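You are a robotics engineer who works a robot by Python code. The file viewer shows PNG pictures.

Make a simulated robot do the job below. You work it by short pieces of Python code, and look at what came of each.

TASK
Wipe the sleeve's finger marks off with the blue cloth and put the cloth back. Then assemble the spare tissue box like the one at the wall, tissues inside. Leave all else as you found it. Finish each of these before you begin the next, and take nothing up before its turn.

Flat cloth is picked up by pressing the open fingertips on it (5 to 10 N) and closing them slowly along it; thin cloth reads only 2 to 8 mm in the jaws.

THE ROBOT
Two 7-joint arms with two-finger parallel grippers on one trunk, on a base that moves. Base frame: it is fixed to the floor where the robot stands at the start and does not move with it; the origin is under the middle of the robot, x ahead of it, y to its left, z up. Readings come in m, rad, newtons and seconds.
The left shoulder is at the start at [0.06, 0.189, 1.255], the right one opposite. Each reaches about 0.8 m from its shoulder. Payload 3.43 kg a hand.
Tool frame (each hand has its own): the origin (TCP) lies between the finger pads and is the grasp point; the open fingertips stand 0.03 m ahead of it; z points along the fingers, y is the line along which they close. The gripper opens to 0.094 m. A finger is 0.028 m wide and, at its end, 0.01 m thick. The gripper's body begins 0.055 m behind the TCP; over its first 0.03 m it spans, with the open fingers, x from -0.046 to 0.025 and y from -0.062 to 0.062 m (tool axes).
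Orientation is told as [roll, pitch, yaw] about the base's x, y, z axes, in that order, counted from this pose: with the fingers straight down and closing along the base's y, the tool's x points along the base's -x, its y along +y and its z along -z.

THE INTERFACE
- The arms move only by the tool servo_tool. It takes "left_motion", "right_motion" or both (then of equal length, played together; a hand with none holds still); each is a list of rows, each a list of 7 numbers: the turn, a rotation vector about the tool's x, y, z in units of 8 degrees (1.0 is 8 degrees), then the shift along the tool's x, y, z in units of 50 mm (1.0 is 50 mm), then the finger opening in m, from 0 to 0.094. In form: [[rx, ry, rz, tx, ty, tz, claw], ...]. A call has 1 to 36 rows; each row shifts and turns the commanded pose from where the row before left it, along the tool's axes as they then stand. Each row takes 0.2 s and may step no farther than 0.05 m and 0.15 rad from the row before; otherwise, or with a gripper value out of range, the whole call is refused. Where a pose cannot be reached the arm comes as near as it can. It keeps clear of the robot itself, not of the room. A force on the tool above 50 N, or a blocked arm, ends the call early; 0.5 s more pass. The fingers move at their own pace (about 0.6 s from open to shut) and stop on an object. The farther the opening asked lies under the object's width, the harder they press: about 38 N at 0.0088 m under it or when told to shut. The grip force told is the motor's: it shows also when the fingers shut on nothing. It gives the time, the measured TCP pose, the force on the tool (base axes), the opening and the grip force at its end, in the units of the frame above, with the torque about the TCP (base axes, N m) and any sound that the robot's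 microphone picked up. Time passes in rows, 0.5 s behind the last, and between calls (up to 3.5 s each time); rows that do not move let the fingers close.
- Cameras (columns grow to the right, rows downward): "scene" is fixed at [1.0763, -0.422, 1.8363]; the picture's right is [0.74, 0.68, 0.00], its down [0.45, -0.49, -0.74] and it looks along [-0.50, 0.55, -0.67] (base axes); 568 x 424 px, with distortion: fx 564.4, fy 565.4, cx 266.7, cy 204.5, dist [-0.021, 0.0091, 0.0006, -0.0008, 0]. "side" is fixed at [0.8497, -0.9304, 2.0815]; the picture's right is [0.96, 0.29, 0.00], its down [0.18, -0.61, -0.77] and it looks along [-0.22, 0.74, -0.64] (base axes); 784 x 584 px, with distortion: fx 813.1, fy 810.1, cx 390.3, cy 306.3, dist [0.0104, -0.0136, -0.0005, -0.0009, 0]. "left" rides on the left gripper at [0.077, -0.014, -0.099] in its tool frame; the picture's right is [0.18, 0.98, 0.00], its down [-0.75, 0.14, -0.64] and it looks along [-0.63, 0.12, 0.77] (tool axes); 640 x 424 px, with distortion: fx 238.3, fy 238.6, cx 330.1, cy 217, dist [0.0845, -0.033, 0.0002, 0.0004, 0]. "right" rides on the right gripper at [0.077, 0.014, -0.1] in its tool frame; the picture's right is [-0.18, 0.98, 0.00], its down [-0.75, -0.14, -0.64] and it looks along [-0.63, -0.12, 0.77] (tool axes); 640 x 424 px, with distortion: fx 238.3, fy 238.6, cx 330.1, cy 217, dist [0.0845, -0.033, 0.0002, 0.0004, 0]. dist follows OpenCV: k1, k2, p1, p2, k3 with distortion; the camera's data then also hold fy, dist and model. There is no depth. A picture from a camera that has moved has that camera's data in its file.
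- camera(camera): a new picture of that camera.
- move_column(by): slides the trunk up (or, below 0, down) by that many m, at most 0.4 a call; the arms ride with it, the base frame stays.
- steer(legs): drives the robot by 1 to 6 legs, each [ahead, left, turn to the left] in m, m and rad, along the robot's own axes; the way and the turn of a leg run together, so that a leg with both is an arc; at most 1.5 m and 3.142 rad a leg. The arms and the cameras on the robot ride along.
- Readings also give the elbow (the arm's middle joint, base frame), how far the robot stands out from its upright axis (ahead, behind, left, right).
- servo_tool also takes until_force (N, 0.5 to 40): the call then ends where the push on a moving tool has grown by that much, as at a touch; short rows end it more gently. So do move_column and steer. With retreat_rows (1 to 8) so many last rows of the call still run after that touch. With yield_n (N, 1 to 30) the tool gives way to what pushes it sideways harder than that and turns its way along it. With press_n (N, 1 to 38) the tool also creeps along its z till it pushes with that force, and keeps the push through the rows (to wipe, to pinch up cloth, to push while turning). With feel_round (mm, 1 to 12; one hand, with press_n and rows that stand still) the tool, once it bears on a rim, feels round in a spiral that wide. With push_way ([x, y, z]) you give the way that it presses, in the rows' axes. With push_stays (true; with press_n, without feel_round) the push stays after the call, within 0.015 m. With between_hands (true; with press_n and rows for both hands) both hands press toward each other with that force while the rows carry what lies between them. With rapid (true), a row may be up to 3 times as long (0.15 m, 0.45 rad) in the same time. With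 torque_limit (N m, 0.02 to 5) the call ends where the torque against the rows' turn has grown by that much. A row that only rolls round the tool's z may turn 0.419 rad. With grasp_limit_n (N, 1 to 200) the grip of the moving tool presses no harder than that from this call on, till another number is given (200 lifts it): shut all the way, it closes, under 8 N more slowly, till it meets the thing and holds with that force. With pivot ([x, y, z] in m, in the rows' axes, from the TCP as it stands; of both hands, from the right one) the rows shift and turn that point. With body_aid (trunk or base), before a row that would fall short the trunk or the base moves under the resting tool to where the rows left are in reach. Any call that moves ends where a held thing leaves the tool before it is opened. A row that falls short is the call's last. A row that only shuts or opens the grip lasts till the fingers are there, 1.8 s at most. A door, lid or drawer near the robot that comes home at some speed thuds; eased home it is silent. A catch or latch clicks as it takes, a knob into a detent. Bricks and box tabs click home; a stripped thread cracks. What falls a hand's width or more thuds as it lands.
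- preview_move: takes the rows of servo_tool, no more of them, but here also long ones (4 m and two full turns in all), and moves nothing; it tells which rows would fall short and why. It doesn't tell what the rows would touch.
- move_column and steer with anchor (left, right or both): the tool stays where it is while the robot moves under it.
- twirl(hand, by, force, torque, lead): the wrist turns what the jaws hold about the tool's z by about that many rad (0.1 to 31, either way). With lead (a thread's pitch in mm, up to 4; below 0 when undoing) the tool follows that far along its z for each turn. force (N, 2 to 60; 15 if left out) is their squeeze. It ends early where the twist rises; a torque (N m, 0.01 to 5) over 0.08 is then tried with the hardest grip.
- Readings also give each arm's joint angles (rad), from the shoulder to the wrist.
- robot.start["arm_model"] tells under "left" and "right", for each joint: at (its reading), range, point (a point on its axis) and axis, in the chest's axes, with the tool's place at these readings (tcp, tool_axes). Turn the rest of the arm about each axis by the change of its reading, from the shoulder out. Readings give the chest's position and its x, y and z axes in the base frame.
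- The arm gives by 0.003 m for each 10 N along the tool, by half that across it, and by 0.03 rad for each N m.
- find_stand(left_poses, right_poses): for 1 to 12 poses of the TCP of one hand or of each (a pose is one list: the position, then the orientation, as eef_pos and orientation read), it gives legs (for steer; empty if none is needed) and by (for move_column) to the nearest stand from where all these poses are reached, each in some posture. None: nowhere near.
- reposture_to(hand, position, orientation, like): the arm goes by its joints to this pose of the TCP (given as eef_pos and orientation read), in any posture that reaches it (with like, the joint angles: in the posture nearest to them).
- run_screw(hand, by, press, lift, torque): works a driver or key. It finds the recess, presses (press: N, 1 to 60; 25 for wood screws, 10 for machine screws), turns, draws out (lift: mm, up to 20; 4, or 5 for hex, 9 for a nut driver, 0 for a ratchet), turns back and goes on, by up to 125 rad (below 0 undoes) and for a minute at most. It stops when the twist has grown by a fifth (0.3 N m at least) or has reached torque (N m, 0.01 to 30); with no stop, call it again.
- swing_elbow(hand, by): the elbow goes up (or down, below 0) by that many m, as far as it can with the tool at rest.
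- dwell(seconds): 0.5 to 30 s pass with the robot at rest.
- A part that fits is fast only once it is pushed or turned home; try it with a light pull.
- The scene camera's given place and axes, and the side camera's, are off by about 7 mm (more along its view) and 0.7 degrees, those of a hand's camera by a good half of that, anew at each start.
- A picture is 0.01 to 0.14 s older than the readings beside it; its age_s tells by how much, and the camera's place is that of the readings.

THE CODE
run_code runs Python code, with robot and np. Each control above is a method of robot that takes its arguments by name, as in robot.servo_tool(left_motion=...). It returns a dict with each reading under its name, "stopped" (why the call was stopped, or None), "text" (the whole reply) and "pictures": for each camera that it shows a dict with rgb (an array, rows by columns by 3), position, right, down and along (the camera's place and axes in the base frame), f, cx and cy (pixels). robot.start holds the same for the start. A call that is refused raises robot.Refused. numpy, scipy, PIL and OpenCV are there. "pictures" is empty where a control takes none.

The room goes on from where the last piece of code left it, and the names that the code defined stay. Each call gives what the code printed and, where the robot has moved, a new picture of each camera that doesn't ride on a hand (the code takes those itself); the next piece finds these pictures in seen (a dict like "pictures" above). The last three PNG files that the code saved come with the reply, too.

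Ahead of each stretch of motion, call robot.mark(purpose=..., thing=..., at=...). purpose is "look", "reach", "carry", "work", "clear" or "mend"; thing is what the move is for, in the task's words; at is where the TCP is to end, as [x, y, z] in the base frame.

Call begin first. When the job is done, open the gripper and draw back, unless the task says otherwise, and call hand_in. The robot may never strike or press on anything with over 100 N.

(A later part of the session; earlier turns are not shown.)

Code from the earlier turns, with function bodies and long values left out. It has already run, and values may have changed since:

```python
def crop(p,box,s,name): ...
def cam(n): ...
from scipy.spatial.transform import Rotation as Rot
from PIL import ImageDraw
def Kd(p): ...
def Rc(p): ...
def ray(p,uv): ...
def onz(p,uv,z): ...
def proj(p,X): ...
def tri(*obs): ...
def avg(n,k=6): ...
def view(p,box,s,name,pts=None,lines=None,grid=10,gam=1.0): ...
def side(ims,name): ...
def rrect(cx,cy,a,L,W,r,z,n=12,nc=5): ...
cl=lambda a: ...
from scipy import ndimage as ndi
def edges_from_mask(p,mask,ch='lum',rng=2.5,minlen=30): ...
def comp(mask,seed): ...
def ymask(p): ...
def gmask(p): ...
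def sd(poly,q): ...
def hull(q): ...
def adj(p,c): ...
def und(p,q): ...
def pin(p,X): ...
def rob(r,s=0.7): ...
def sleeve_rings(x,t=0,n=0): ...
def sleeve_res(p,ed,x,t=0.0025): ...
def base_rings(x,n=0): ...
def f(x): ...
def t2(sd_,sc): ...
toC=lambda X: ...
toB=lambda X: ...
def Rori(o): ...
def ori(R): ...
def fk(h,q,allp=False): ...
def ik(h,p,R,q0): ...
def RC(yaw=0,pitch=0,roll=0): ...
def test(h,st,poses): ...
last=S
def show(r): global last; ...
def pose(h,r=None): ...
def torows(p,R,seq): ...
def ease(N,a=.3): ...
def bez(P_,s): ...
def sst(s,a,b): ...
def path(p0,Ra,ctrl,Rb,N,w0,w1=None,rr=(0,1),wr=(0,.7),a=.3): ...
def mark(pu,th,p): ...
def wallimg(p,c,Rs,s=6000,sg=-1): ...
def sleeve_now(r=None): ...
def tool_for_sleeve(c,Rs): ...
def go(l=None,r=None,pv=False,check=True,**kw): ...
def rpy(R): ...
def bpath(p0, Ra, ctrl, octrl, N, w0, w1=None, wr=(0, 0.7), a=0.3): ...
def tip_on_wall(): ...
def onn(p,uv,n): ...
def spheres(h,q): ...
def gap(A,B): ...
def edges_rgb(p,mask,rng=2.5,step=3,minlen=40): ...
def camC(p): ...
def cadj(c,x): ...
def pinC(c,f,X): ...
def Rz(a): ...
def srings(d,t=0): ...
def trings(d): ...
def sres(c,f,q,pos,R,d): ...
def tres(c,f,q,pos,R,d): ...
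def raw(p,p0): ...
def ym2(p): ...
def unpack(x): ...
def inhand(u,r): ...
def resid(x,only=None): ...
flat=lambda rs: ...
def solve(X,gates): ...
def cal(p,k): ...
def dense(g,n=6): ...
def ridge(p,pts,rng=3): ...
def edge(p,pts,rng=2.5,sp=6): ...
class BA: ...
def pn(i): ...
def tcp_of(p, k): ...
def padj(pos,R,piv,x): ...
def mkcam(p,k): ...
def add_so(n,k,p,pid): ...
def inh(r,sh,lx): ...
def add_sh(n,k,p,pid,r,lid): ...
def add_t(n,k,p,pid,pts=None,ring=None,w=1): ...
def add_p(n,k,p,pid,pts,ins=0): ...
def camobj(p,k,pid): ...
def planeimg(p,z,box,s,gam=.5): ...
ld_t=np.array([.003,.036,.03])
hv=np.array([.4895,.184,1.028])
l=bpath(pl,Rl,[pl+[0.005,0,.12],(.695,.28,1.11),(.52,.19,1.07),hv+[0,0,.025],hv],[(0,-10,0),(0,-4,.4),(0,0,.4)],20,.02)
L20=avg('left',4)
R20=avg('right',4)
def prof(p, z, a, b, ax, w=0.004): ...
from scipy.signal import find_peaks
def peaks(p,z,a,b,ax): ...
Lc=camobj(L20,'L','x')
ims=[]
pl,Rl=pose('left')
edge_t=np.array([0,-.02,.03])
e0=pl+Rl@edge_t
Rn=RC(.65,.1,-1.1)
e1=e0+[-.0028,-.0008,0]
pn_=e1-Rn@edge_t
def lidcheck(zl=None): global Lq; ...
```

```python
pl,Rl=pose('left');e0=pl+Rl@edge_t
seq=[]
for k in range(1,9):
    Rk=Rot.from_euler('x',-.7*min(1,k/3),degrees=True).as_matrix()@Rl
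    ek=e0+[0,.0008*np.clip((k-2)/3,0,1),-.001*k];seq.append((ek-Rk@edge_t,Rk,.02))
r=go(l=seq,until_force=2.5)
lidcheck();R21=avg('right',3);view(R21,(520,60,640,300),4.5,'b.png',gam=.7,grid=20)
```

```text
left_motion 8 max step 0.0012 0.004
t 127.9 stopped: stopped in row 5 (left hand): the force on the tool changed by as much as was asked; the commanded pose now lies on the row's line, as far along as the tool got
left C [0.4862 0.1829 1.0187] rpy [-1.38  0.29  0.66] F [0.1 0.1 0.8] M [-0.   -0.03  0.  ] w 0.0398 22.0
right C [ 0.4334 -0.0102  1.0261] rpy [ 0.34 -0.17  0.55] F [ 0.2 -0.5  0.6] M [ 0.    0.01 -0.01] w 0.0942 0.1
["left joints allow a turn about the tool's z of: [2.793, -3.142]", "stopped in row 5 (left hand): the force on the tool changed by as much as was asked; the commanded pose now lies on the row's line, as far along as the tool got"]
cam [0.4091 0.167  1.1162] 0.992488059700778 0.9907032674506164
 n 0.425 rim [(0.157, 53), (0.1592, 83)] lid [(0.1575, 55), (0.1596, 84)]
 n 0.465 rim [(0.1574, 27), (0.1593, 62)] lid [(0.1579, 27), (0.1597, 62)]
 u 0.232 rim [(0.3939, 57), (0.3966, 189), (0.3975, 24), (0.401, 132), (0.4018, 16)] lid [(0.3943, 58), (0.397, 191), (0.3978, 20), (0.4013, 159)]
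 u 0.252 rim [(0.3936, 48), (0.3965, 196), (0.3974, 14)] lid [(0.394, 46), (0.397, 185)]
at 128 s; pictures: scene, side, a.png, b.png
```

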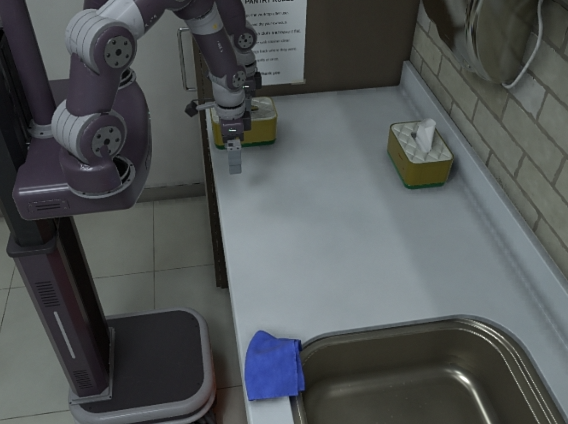

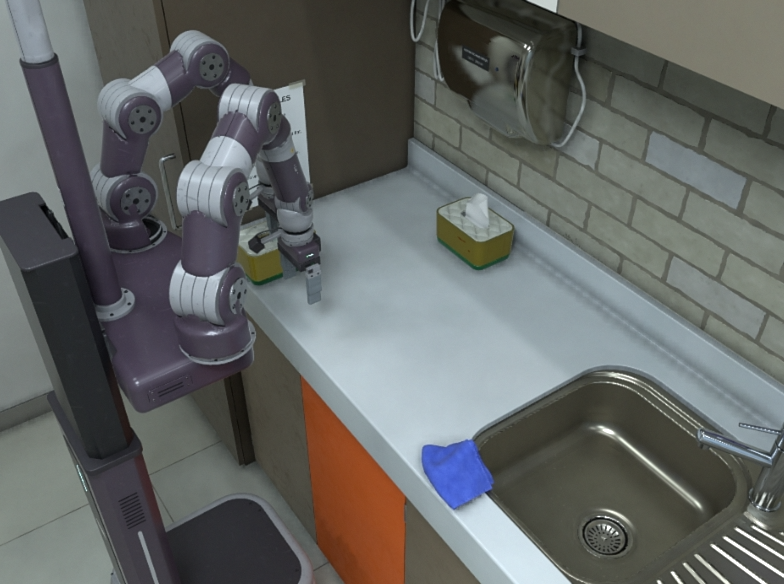

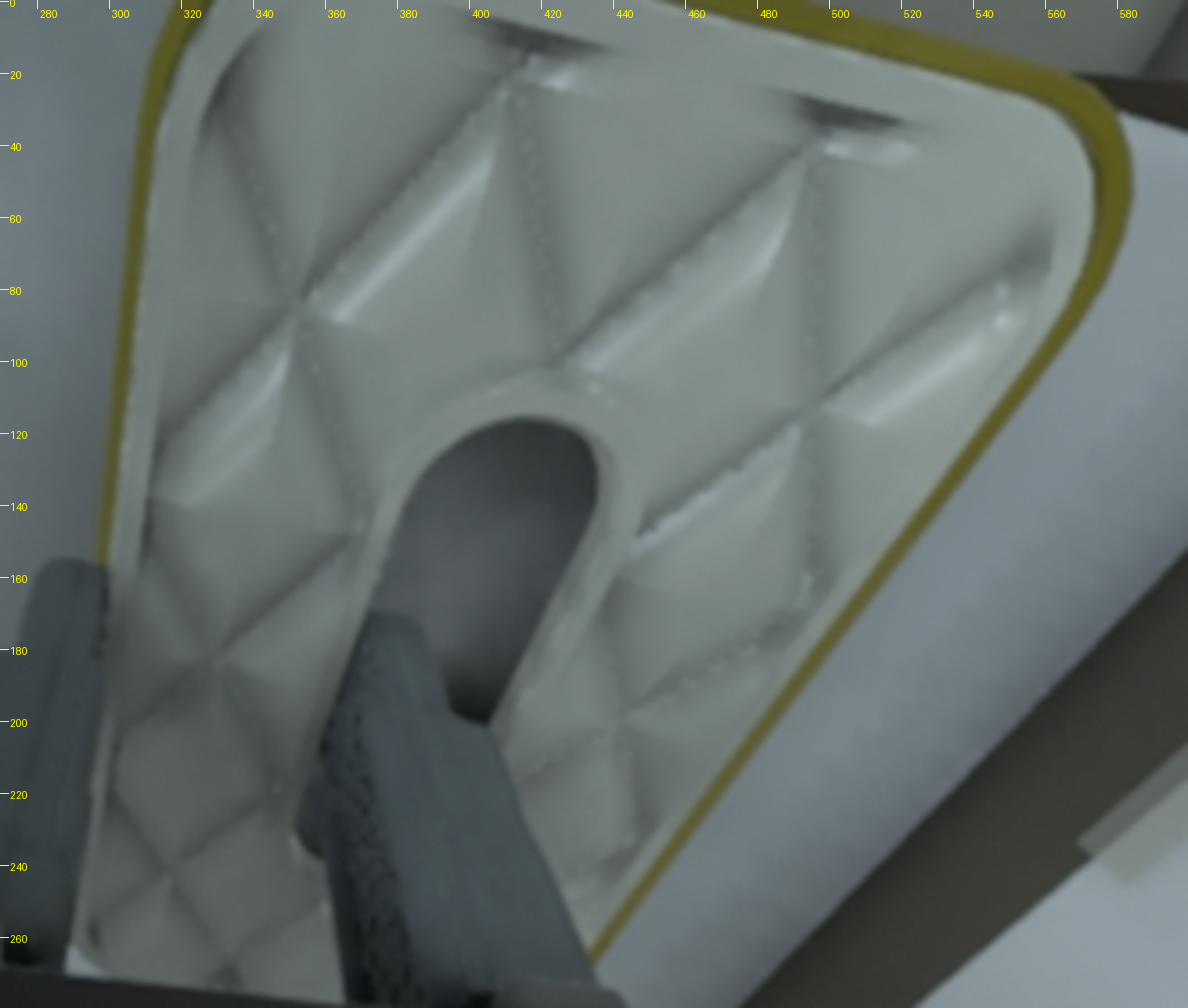

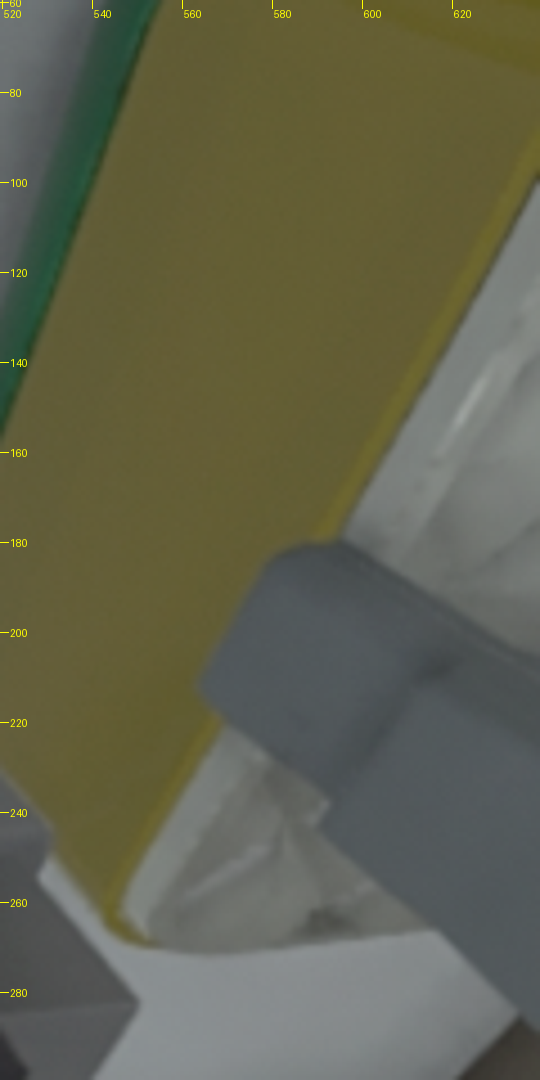

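```python
mark('clear','lid',pose('left')[0])
r=robot.servo_tool(left_motion=[[0,0,0,0,.0004/.05,-.0003/.05,.02],[0]*6+[.05]]);show(r)
lidcheck(.986);R22=avg('right',3);view(R22,(520,60,640,300),4.5,'b.png',gam=.7,grid=20)
```

```text
t 128.6 stopped: None
left C [0.4875 0.1825 1.0186] rpy [-1.38  0.34  1.12] F [-0.5  0.8  0.3] M [-0.01 -0.01 -0.01] w 0.0497 0.0
right C [ 0.4333 -0.0102  1.0261] rpy [ 0.34 -0.17  0.55] F [ 0.   0.  -0.3] M [-0.01  0.04 -0.03] w 0.0942 0.1
["left joints allow a turn about the tool's z of: [2.793, -3.142]"]
cam [0.4098 0.1676 1.116 ] 0.986 0.986
 n 0.425 rim [(0.1573, 57), (0.1596, 94)] lid [(0.1573, 56), (0.1596, 94)]
 n 0.465 rim [(0.1578, 30), (0.1599, 66)] lid [(0.1578, 30), (0.1599, 66)]
 u 0.232 rim [(0.3948, 58), (0.3974, 198), (0.3982, 29), (0.4017, 136)] lid [(0.3947, 59), (0.3974, 195), (0.3981, 29), (0.4016, 132)]
 u 0.252 rim [(0.3945, 48), (0.3973, 198), (0.3981, 14)] lid [(0.3945, 48), (0.3972, 198), (0.3981, 13)]
at 129 s; pictures: scene, side, a.png, b.png
```

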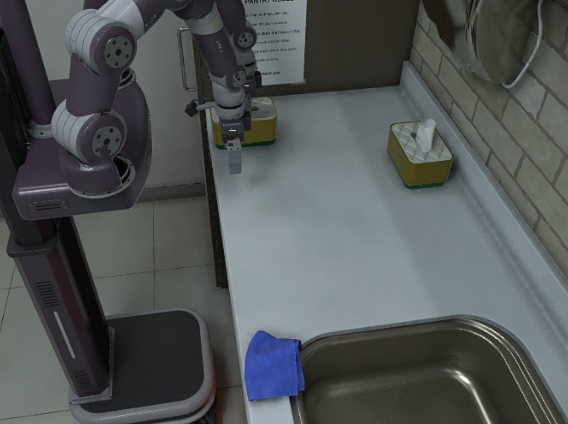

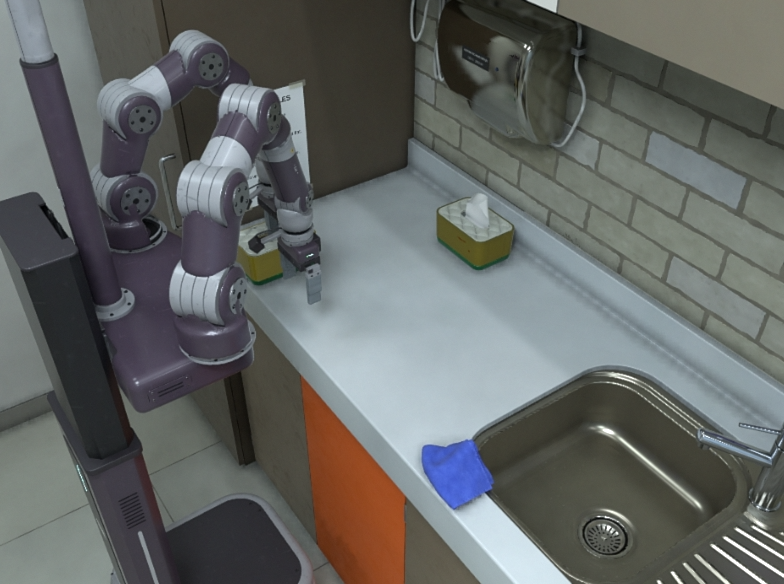

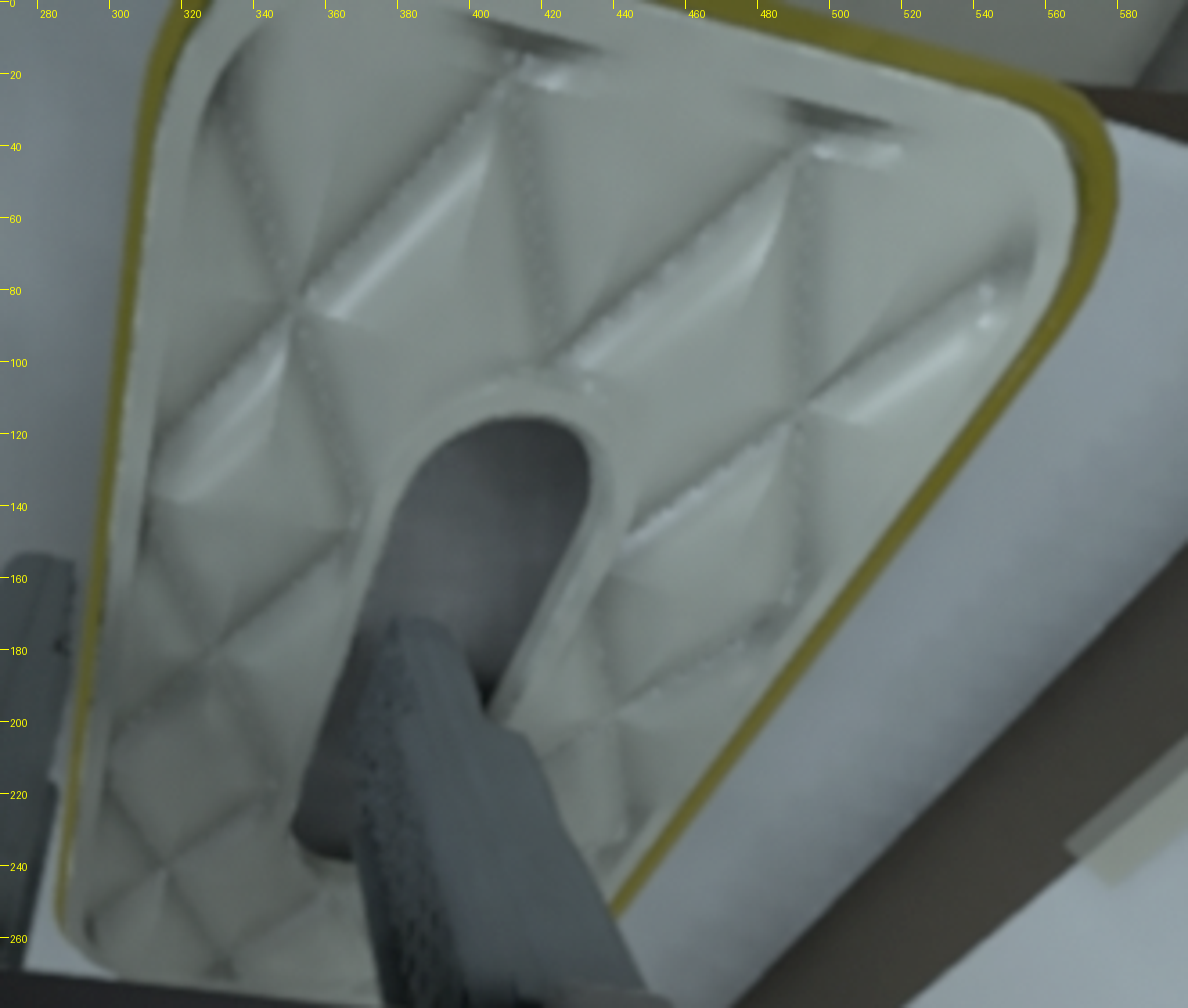

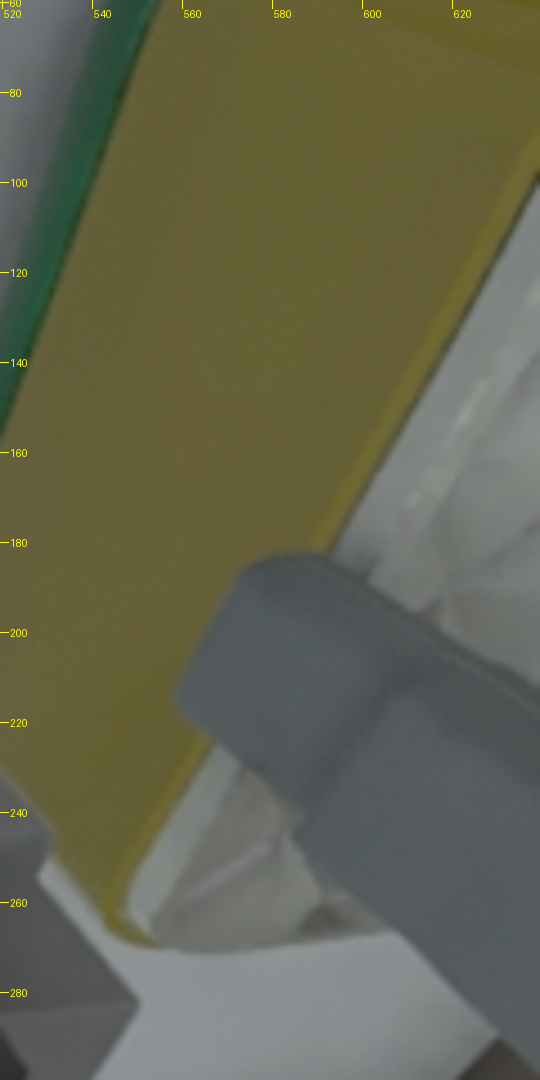

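```python
pl,Rl=pose('left')
pc=np.array([.4845,.2187,1.027]);Rp=RC(.6)
l=path(pl,Rl,[pl+[0,0,.022],pc+[0,0,.014],pc],Rp,6,.05,.06,wr=(.3,1))
mark('reach','lid',pc-[0,0,.007])
r=go(l=l)
pl,Rl=pose('left')
r=go(l=[(np.r_[pc[:2],z],Rp,.06) for z in np.arange(pl[2]-.0015,1.011,-.0015)],until_force=4)
lidcheck(.986);R23=avg('right',3);view(R23,(520,60,640,300),4.5,'b.png',gam=.7,grid=20)
```

```text
left_motion 6 max step 0.0106 0.006
t 130.3 stopped: None
left C [0.484  0.2193 1.0265] rpy [-0.4   0.23  0.15] F [ 0.7 -0.1  0.8] M [ 0.03 -0.01 -0.01] w 0.0587 0.0
right C [ 0.4333 -0.0102  1.0261] rpy [ 0.34 -0.17  0.55] F [ 0.  -0.2 -0.3] M [ 0.    0.   -0.02] w 0.0942 0.1
["left joints allow a turn about the tool's z of: [2.793, -3.142]"]
left_motion 10 max step 0.0017 0.011
t 131.6 stopped: stopped in row 4 (left hand): the force on the tool changed by as much as was asked; the commanded pose now lies on the row's line, as far along as the tool got
left C [0.4844 0.219  1.0228] rpy [ 0.   -0.46  0.55] F [ 0.2 -0.1  0.3] M [-0.01 -0.02  0.  ] w 0.0586 0.0
right C [ 0.4333 -0.0102  1.0261] rpy [ 0.34 -0.17  0.55] F [-0.5 -0.4 -0.2] M [-0.01  0.    0.  ] w 0.0942 0.1
["left joints allow a turn about the tool's z of: [2.793, -3.142]", "stopped in row 4 (left hand): the force on the tool changed by as much as was asked; the commanded pose now lies on the row's line, as far along as the tool got"]
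cam [0.404  0.2019 1.1206] 0.986 0.986
 n 0.425 rim [(0.1567, 19), (0.1576, 30), (0.1614, 20)] lid [(0.1565, 18), (0.1574, 30), (0.1613, 20)]
 n 0.465 rim [(0.1578, 26), (0.1619, 77)] lid [(0.1576, 25), (0.1618, 78)]
 u 0.232 rim [(0.3964, 64), (0.3971, 13), (0.4006, 142), (0.4014, 12)] lid [(0.3963, 61), (0.3971, 13), (0.4006, 140), (0.4013, 12)]
 u 0.252 rim [(0.3932, 43), (0.3962, 212), (0.397, 17)] lid [(0.3932, 41), (0.3961, 213), (0.397, 18)]
at 132 s; pictures: scene, side, a.png, b.png
```

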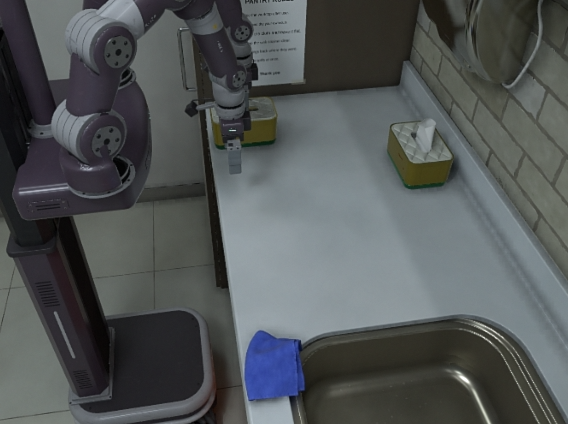

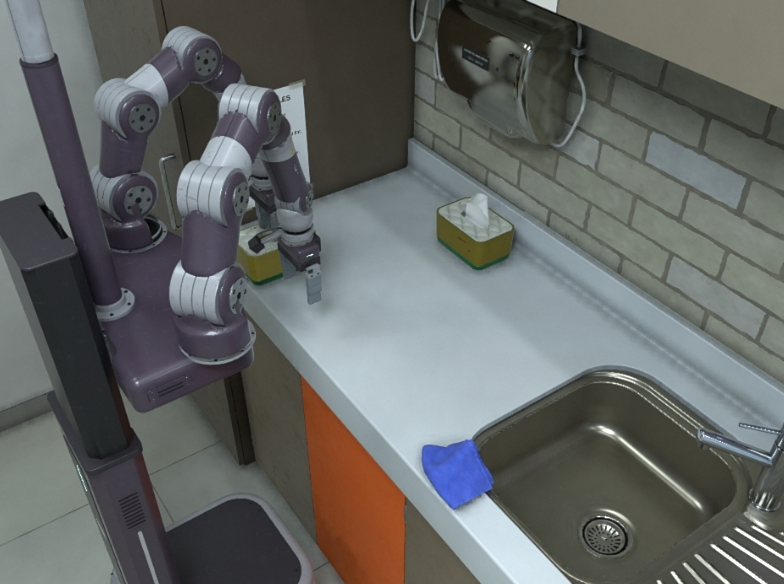

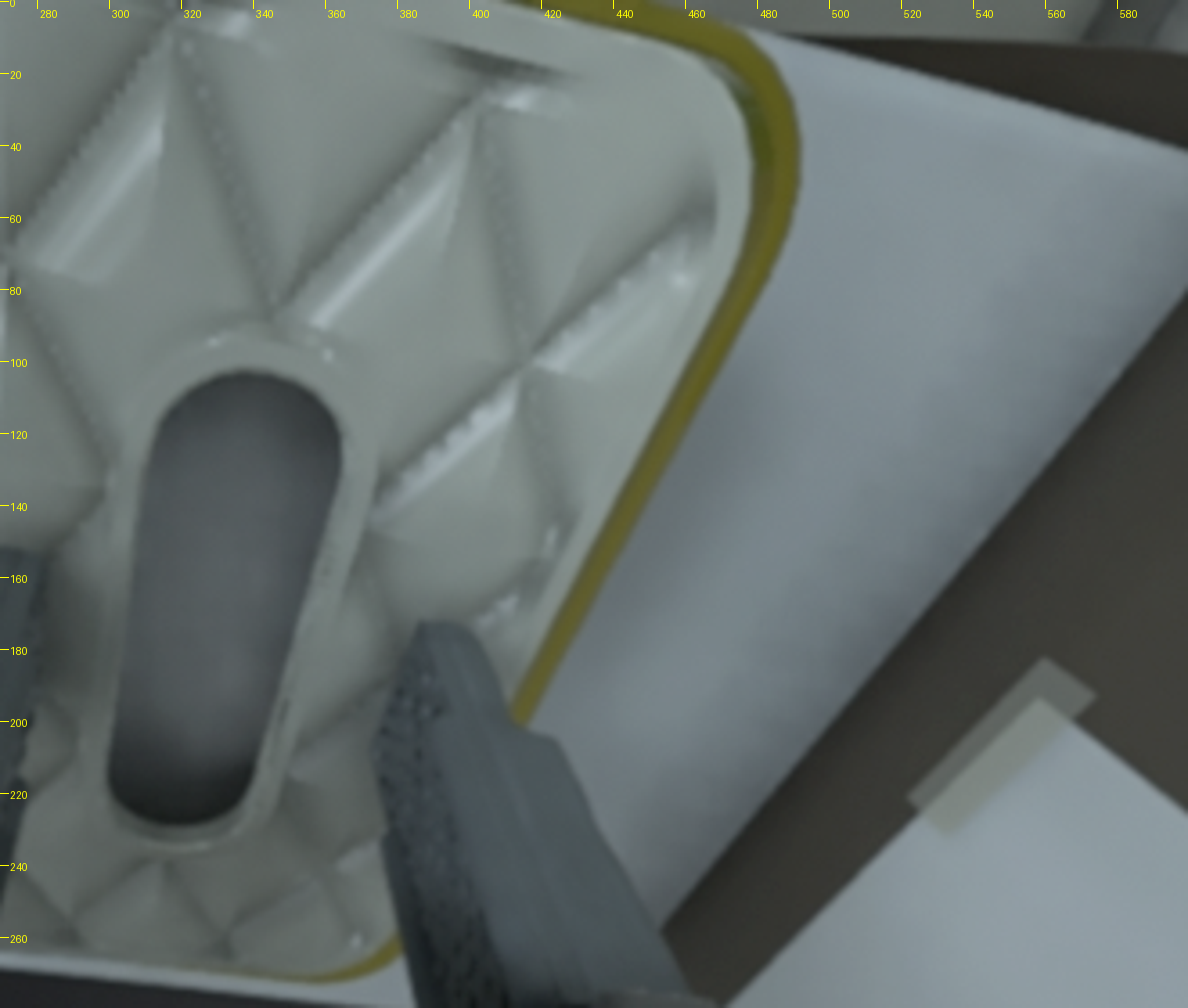

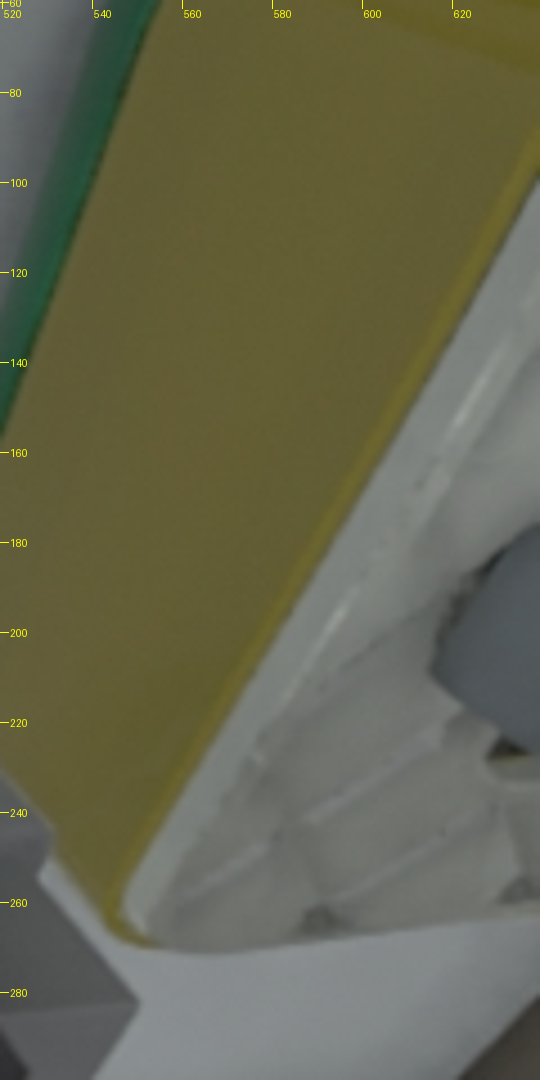

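```python
view(Lq,(190,0,520,290),3.6,'a.png',gam=.8,grid=20)
Lc=camobj(Lq,'L','x');im,Tf=planeimg(Lc,.9875,(.385,.585,.145,.29),6500,.7);im.save('b.png')
f=lambda v:[(float(a),b) for a,b in v]
for n in(.425,.46):print(f(peaks(Lc,.987,(.15,.165),n,1)),f(peaks(Lc,.987,(.268,.285),n,1)))
```

```text
[(0.1569, 19), (0.1577, 30), (0.1616, 20)] [(0.2705, 9), (0.2743, 96), (0.2793, 64)]
[(0.158, 23), (0.1621, 74), (0.1634, 25)] [(0.2708, 28), (0.2746, 65), (0.2797, 33)]
at 132 s; pictures: a.png, b.png
```

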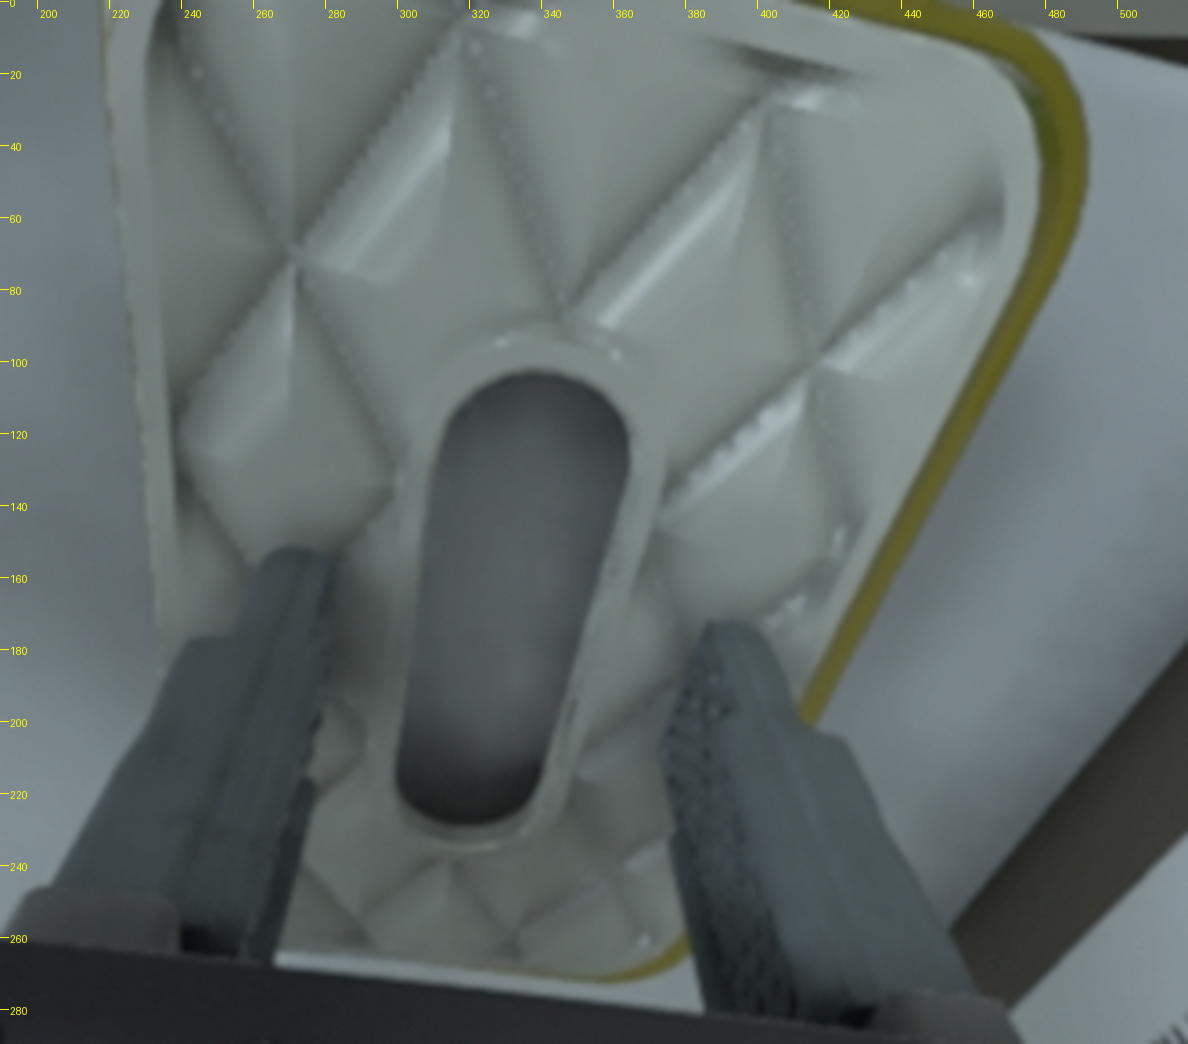

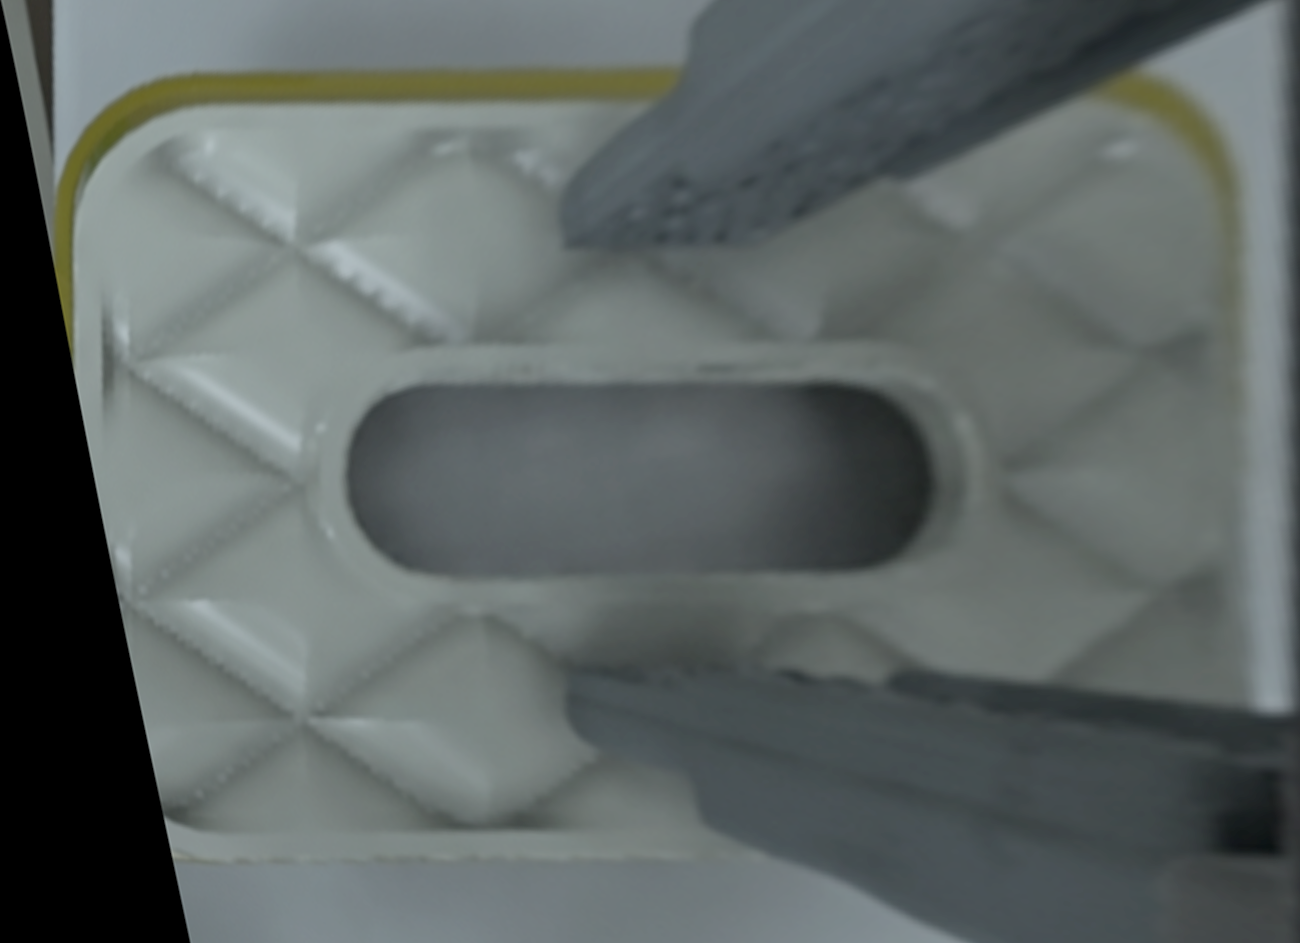

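```python
mark('work','lid into the sleeve',[.4848,.2205,1.018])
rows=[[0]*7]+[[0,0,0,-.0001/.05,.0005/.05,0,.06]]*5+[[0]*7]*3
for q in rows:q[6]=.06
r=robot.servo_tool(left_motion=rows,press_n=4);show(r)
Lq=avg('left',3);R24=avg('right',3)
side([view(Lq,(190,0,520,290),3.2,'a.png',gam=.8,grid=20),view(R24,(520,60,640,300),3.8,'a.png',gam=.7,grid=20)],'a.png')
```

```text
t 133.5 stopped: None
left C [0.4837 0.2211 1.0224] rpy [-0.34 -0.4   0.49] F [ 0.1 -0.9  5. ] M [-0.19  0.04  0.  ] w 0.0588 0.2
right C [ 0.4337 -0.0114  1.0266] rpy [ 0.34 -0.17  0.55] F [-0.8 -0.1 -0.4] M [0.04 0.03 0.02] w 0.0942 0.0
["left joints allow a turn about the tool's z of: [2.793, -3.142]"]
at 134 s; pictures: scene, side, a.png
```

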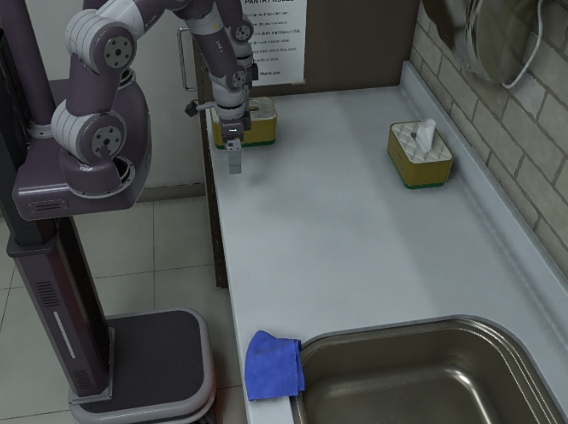

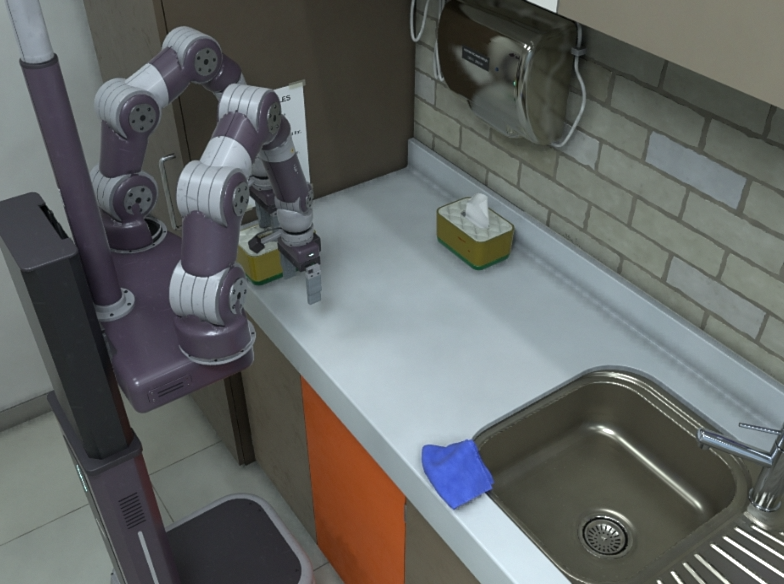

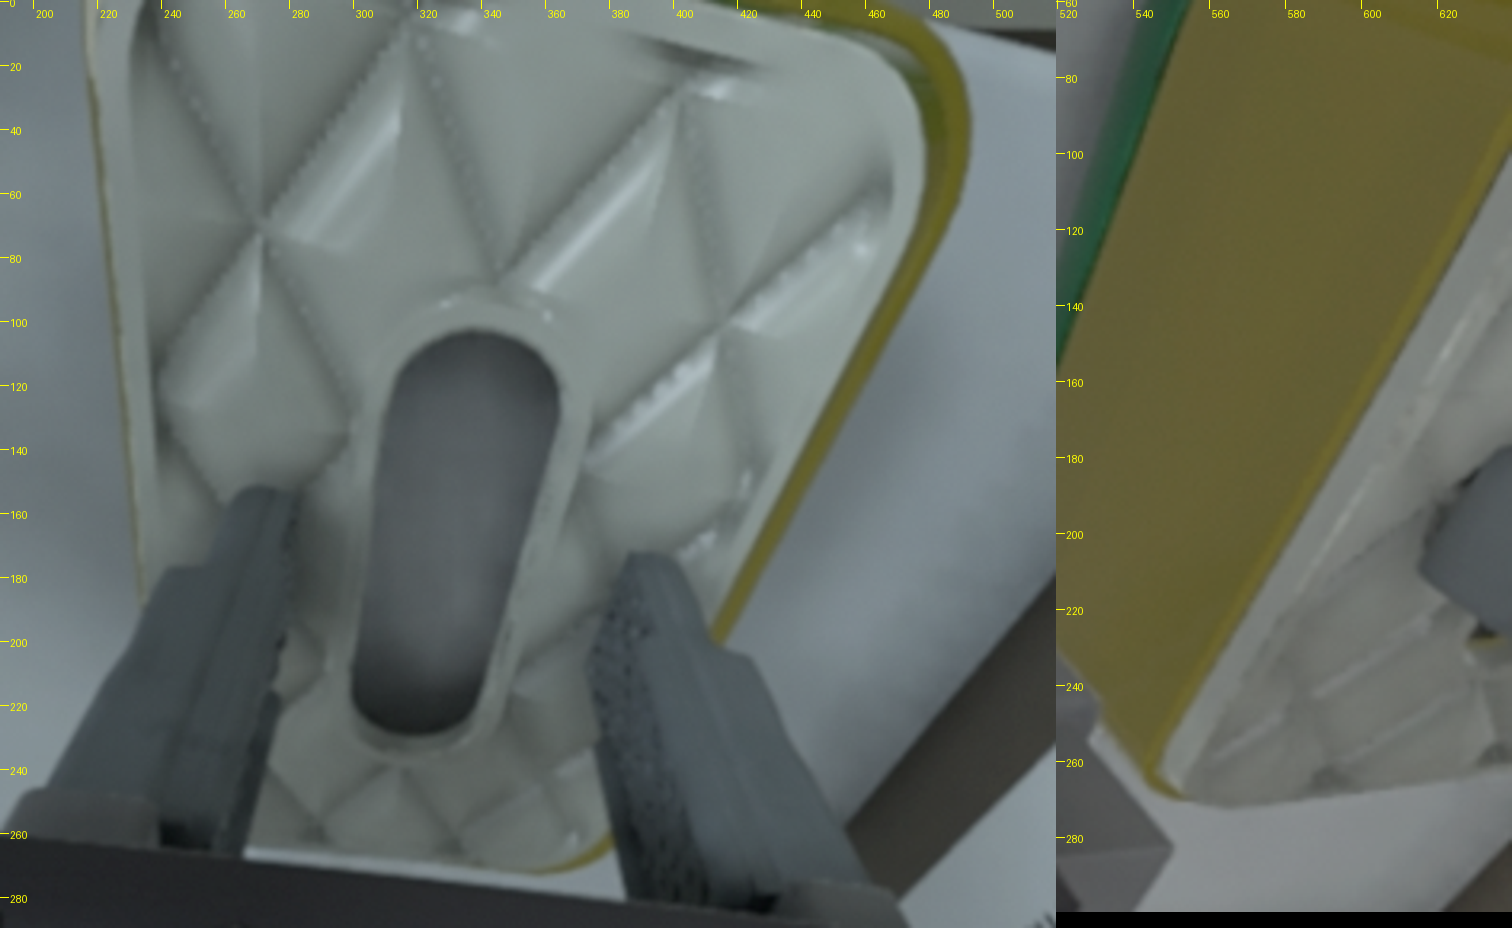

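```python
Lc=camobj(Lq,'L','x');im,Tf=planeimg(Lc,.9875,(.385,.585,.145,.29),6500,.7);im.save('b.png')
for n in(.425,.46):print(f(peaks(Lc,.987,(.15,.168),n,1)),f(peaks(Lc,.987,(.268,.287),n,1)))
for u in(.245,.255):print(f(peaks(Lc,.987,(.385,.402),u,0)),f(peaks(Lc,.987,(.565,.585),u,0)))
side([view(p,(570,130,630,215),7,'a.png',gam=.6,grid=10) for p in(R20,R21,R23,R24)],'a.png')
```

```text
[(0.1568, 64), (0.1579, 79), (0.162, 26)] [(0.2694, 11), (0.2734, 105), (0.2781, 69)]
[(0.157, 35), (0.1581, 54), (0.1623, 78), (0.1638, 27)] [(0.27, 31), (0.2738, 73), (0.2785, 37)]
[(0.396, 29), (0.3975, 160), (0.3984, 12), (0.4018, 30)] [(0.5757, 23), (0.5824, 46)]
[(0.3937, 30), (0.3966, 93), (0.3977, 79)] [(0.5757, 24), (0.5822, 46)]
at 134 s; pictures: b.png, a.png
```

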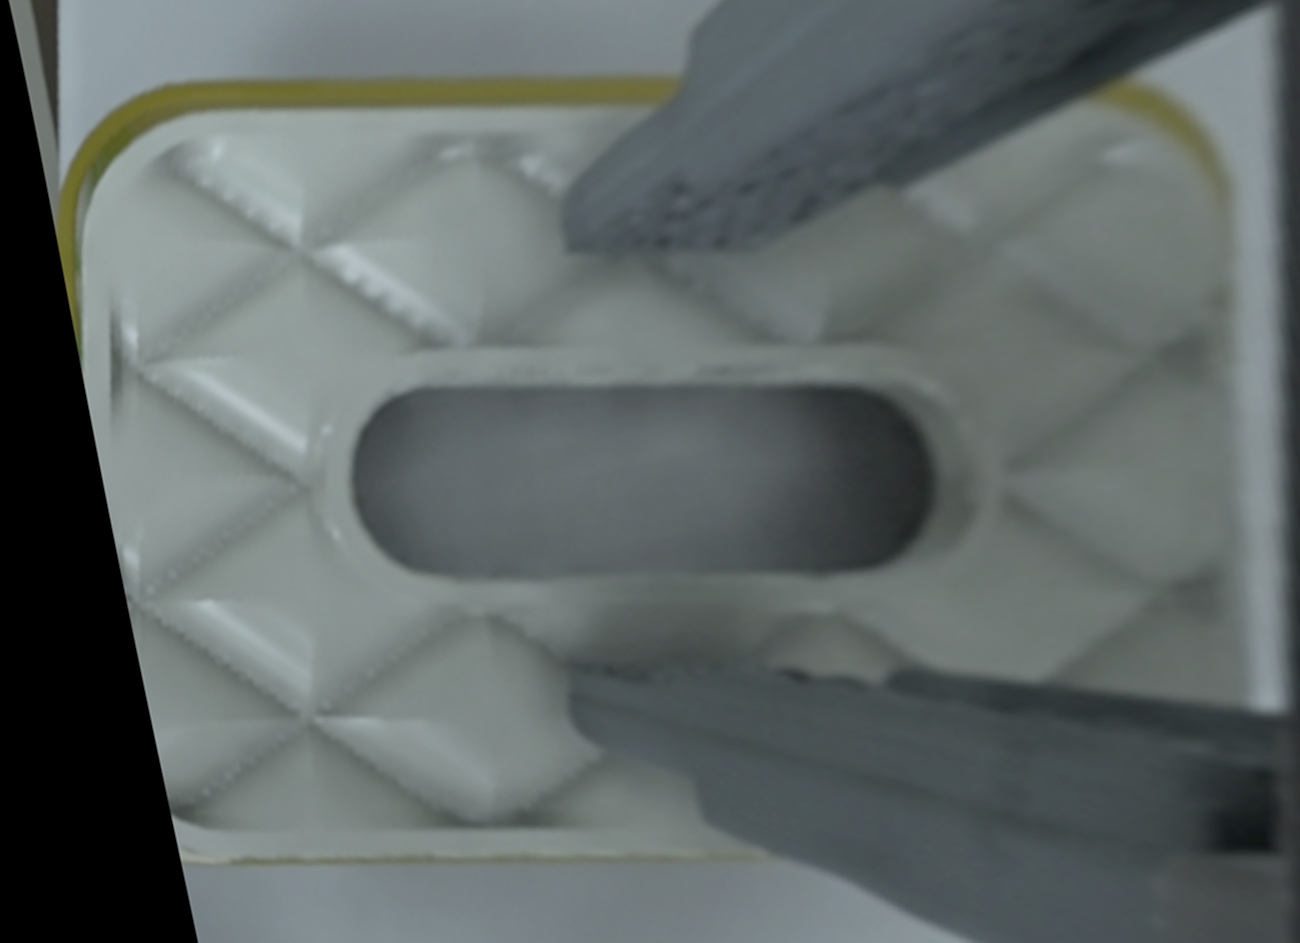

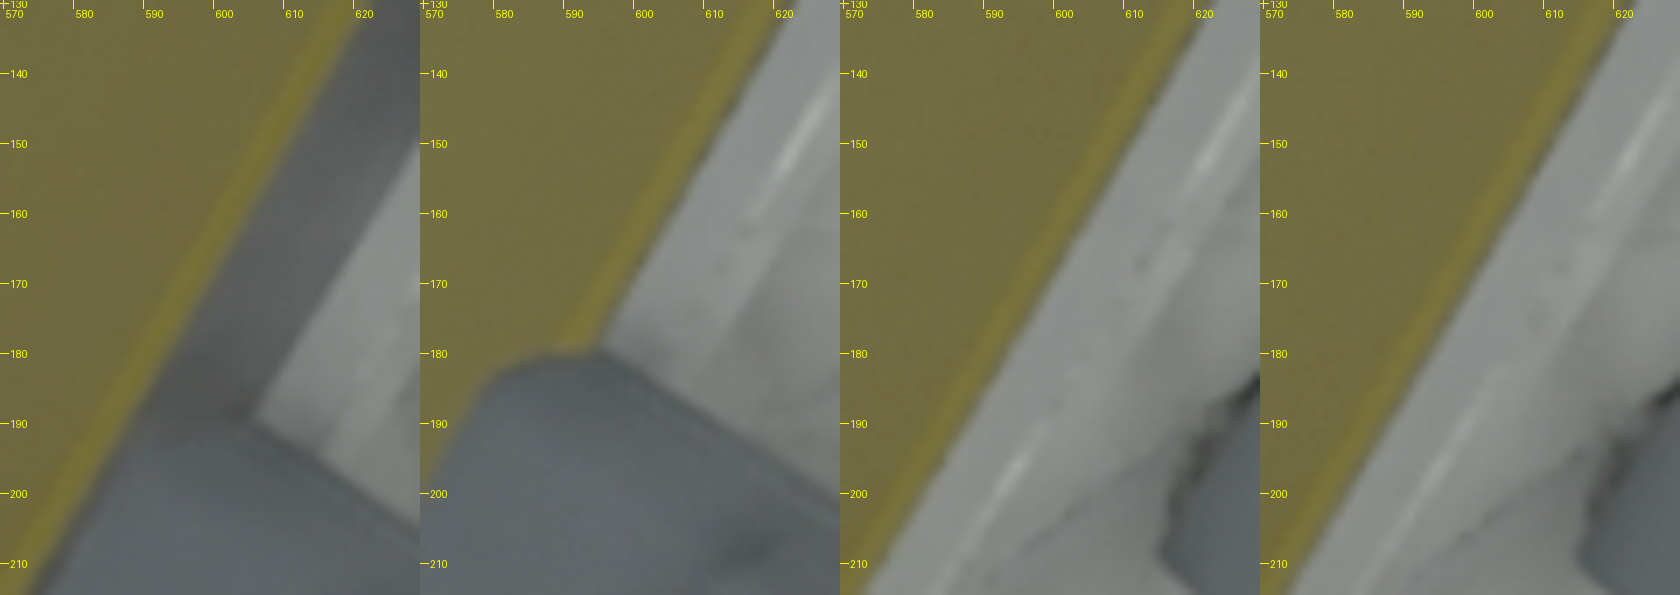

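```python
rows=[[0,0,0,0,.0005/.05,0,.06]]*4+[[0]*6+[.06]]*4
r=robot.servo_tool(left_motion=rows,press_n=4);show(r)
Lq=avg('left',3);R25=avg('right',3)
side([view(Lq,(190,0,520,290),3.2,'a.png',gam=.8,grid=20),view(R25,(520,60,640,300),3.8,'a.png',gam=.7,grid=20)],'a.png')
```

```text
t 135.3 stopped: None
left C [0.4849 0.2233 1.0181] rpy [-0.06 -0.4   0.72] F [-0.4  0.6  3.2] M [-0.    0.04 -0.01] w 0.0588 0.0
right C [ 0.434  -0.0112  1.0264] rpy [ 0.34 -0.17  0.55] F [-0.8  0.1 -0.5] M [ 0.01 -0.   -0.01] w 0.0942 0.1
["left joints allow a turn about the tool's z of: [2.793, -3.142]"]
at 135 s; pictures: scene, side, a.png
```

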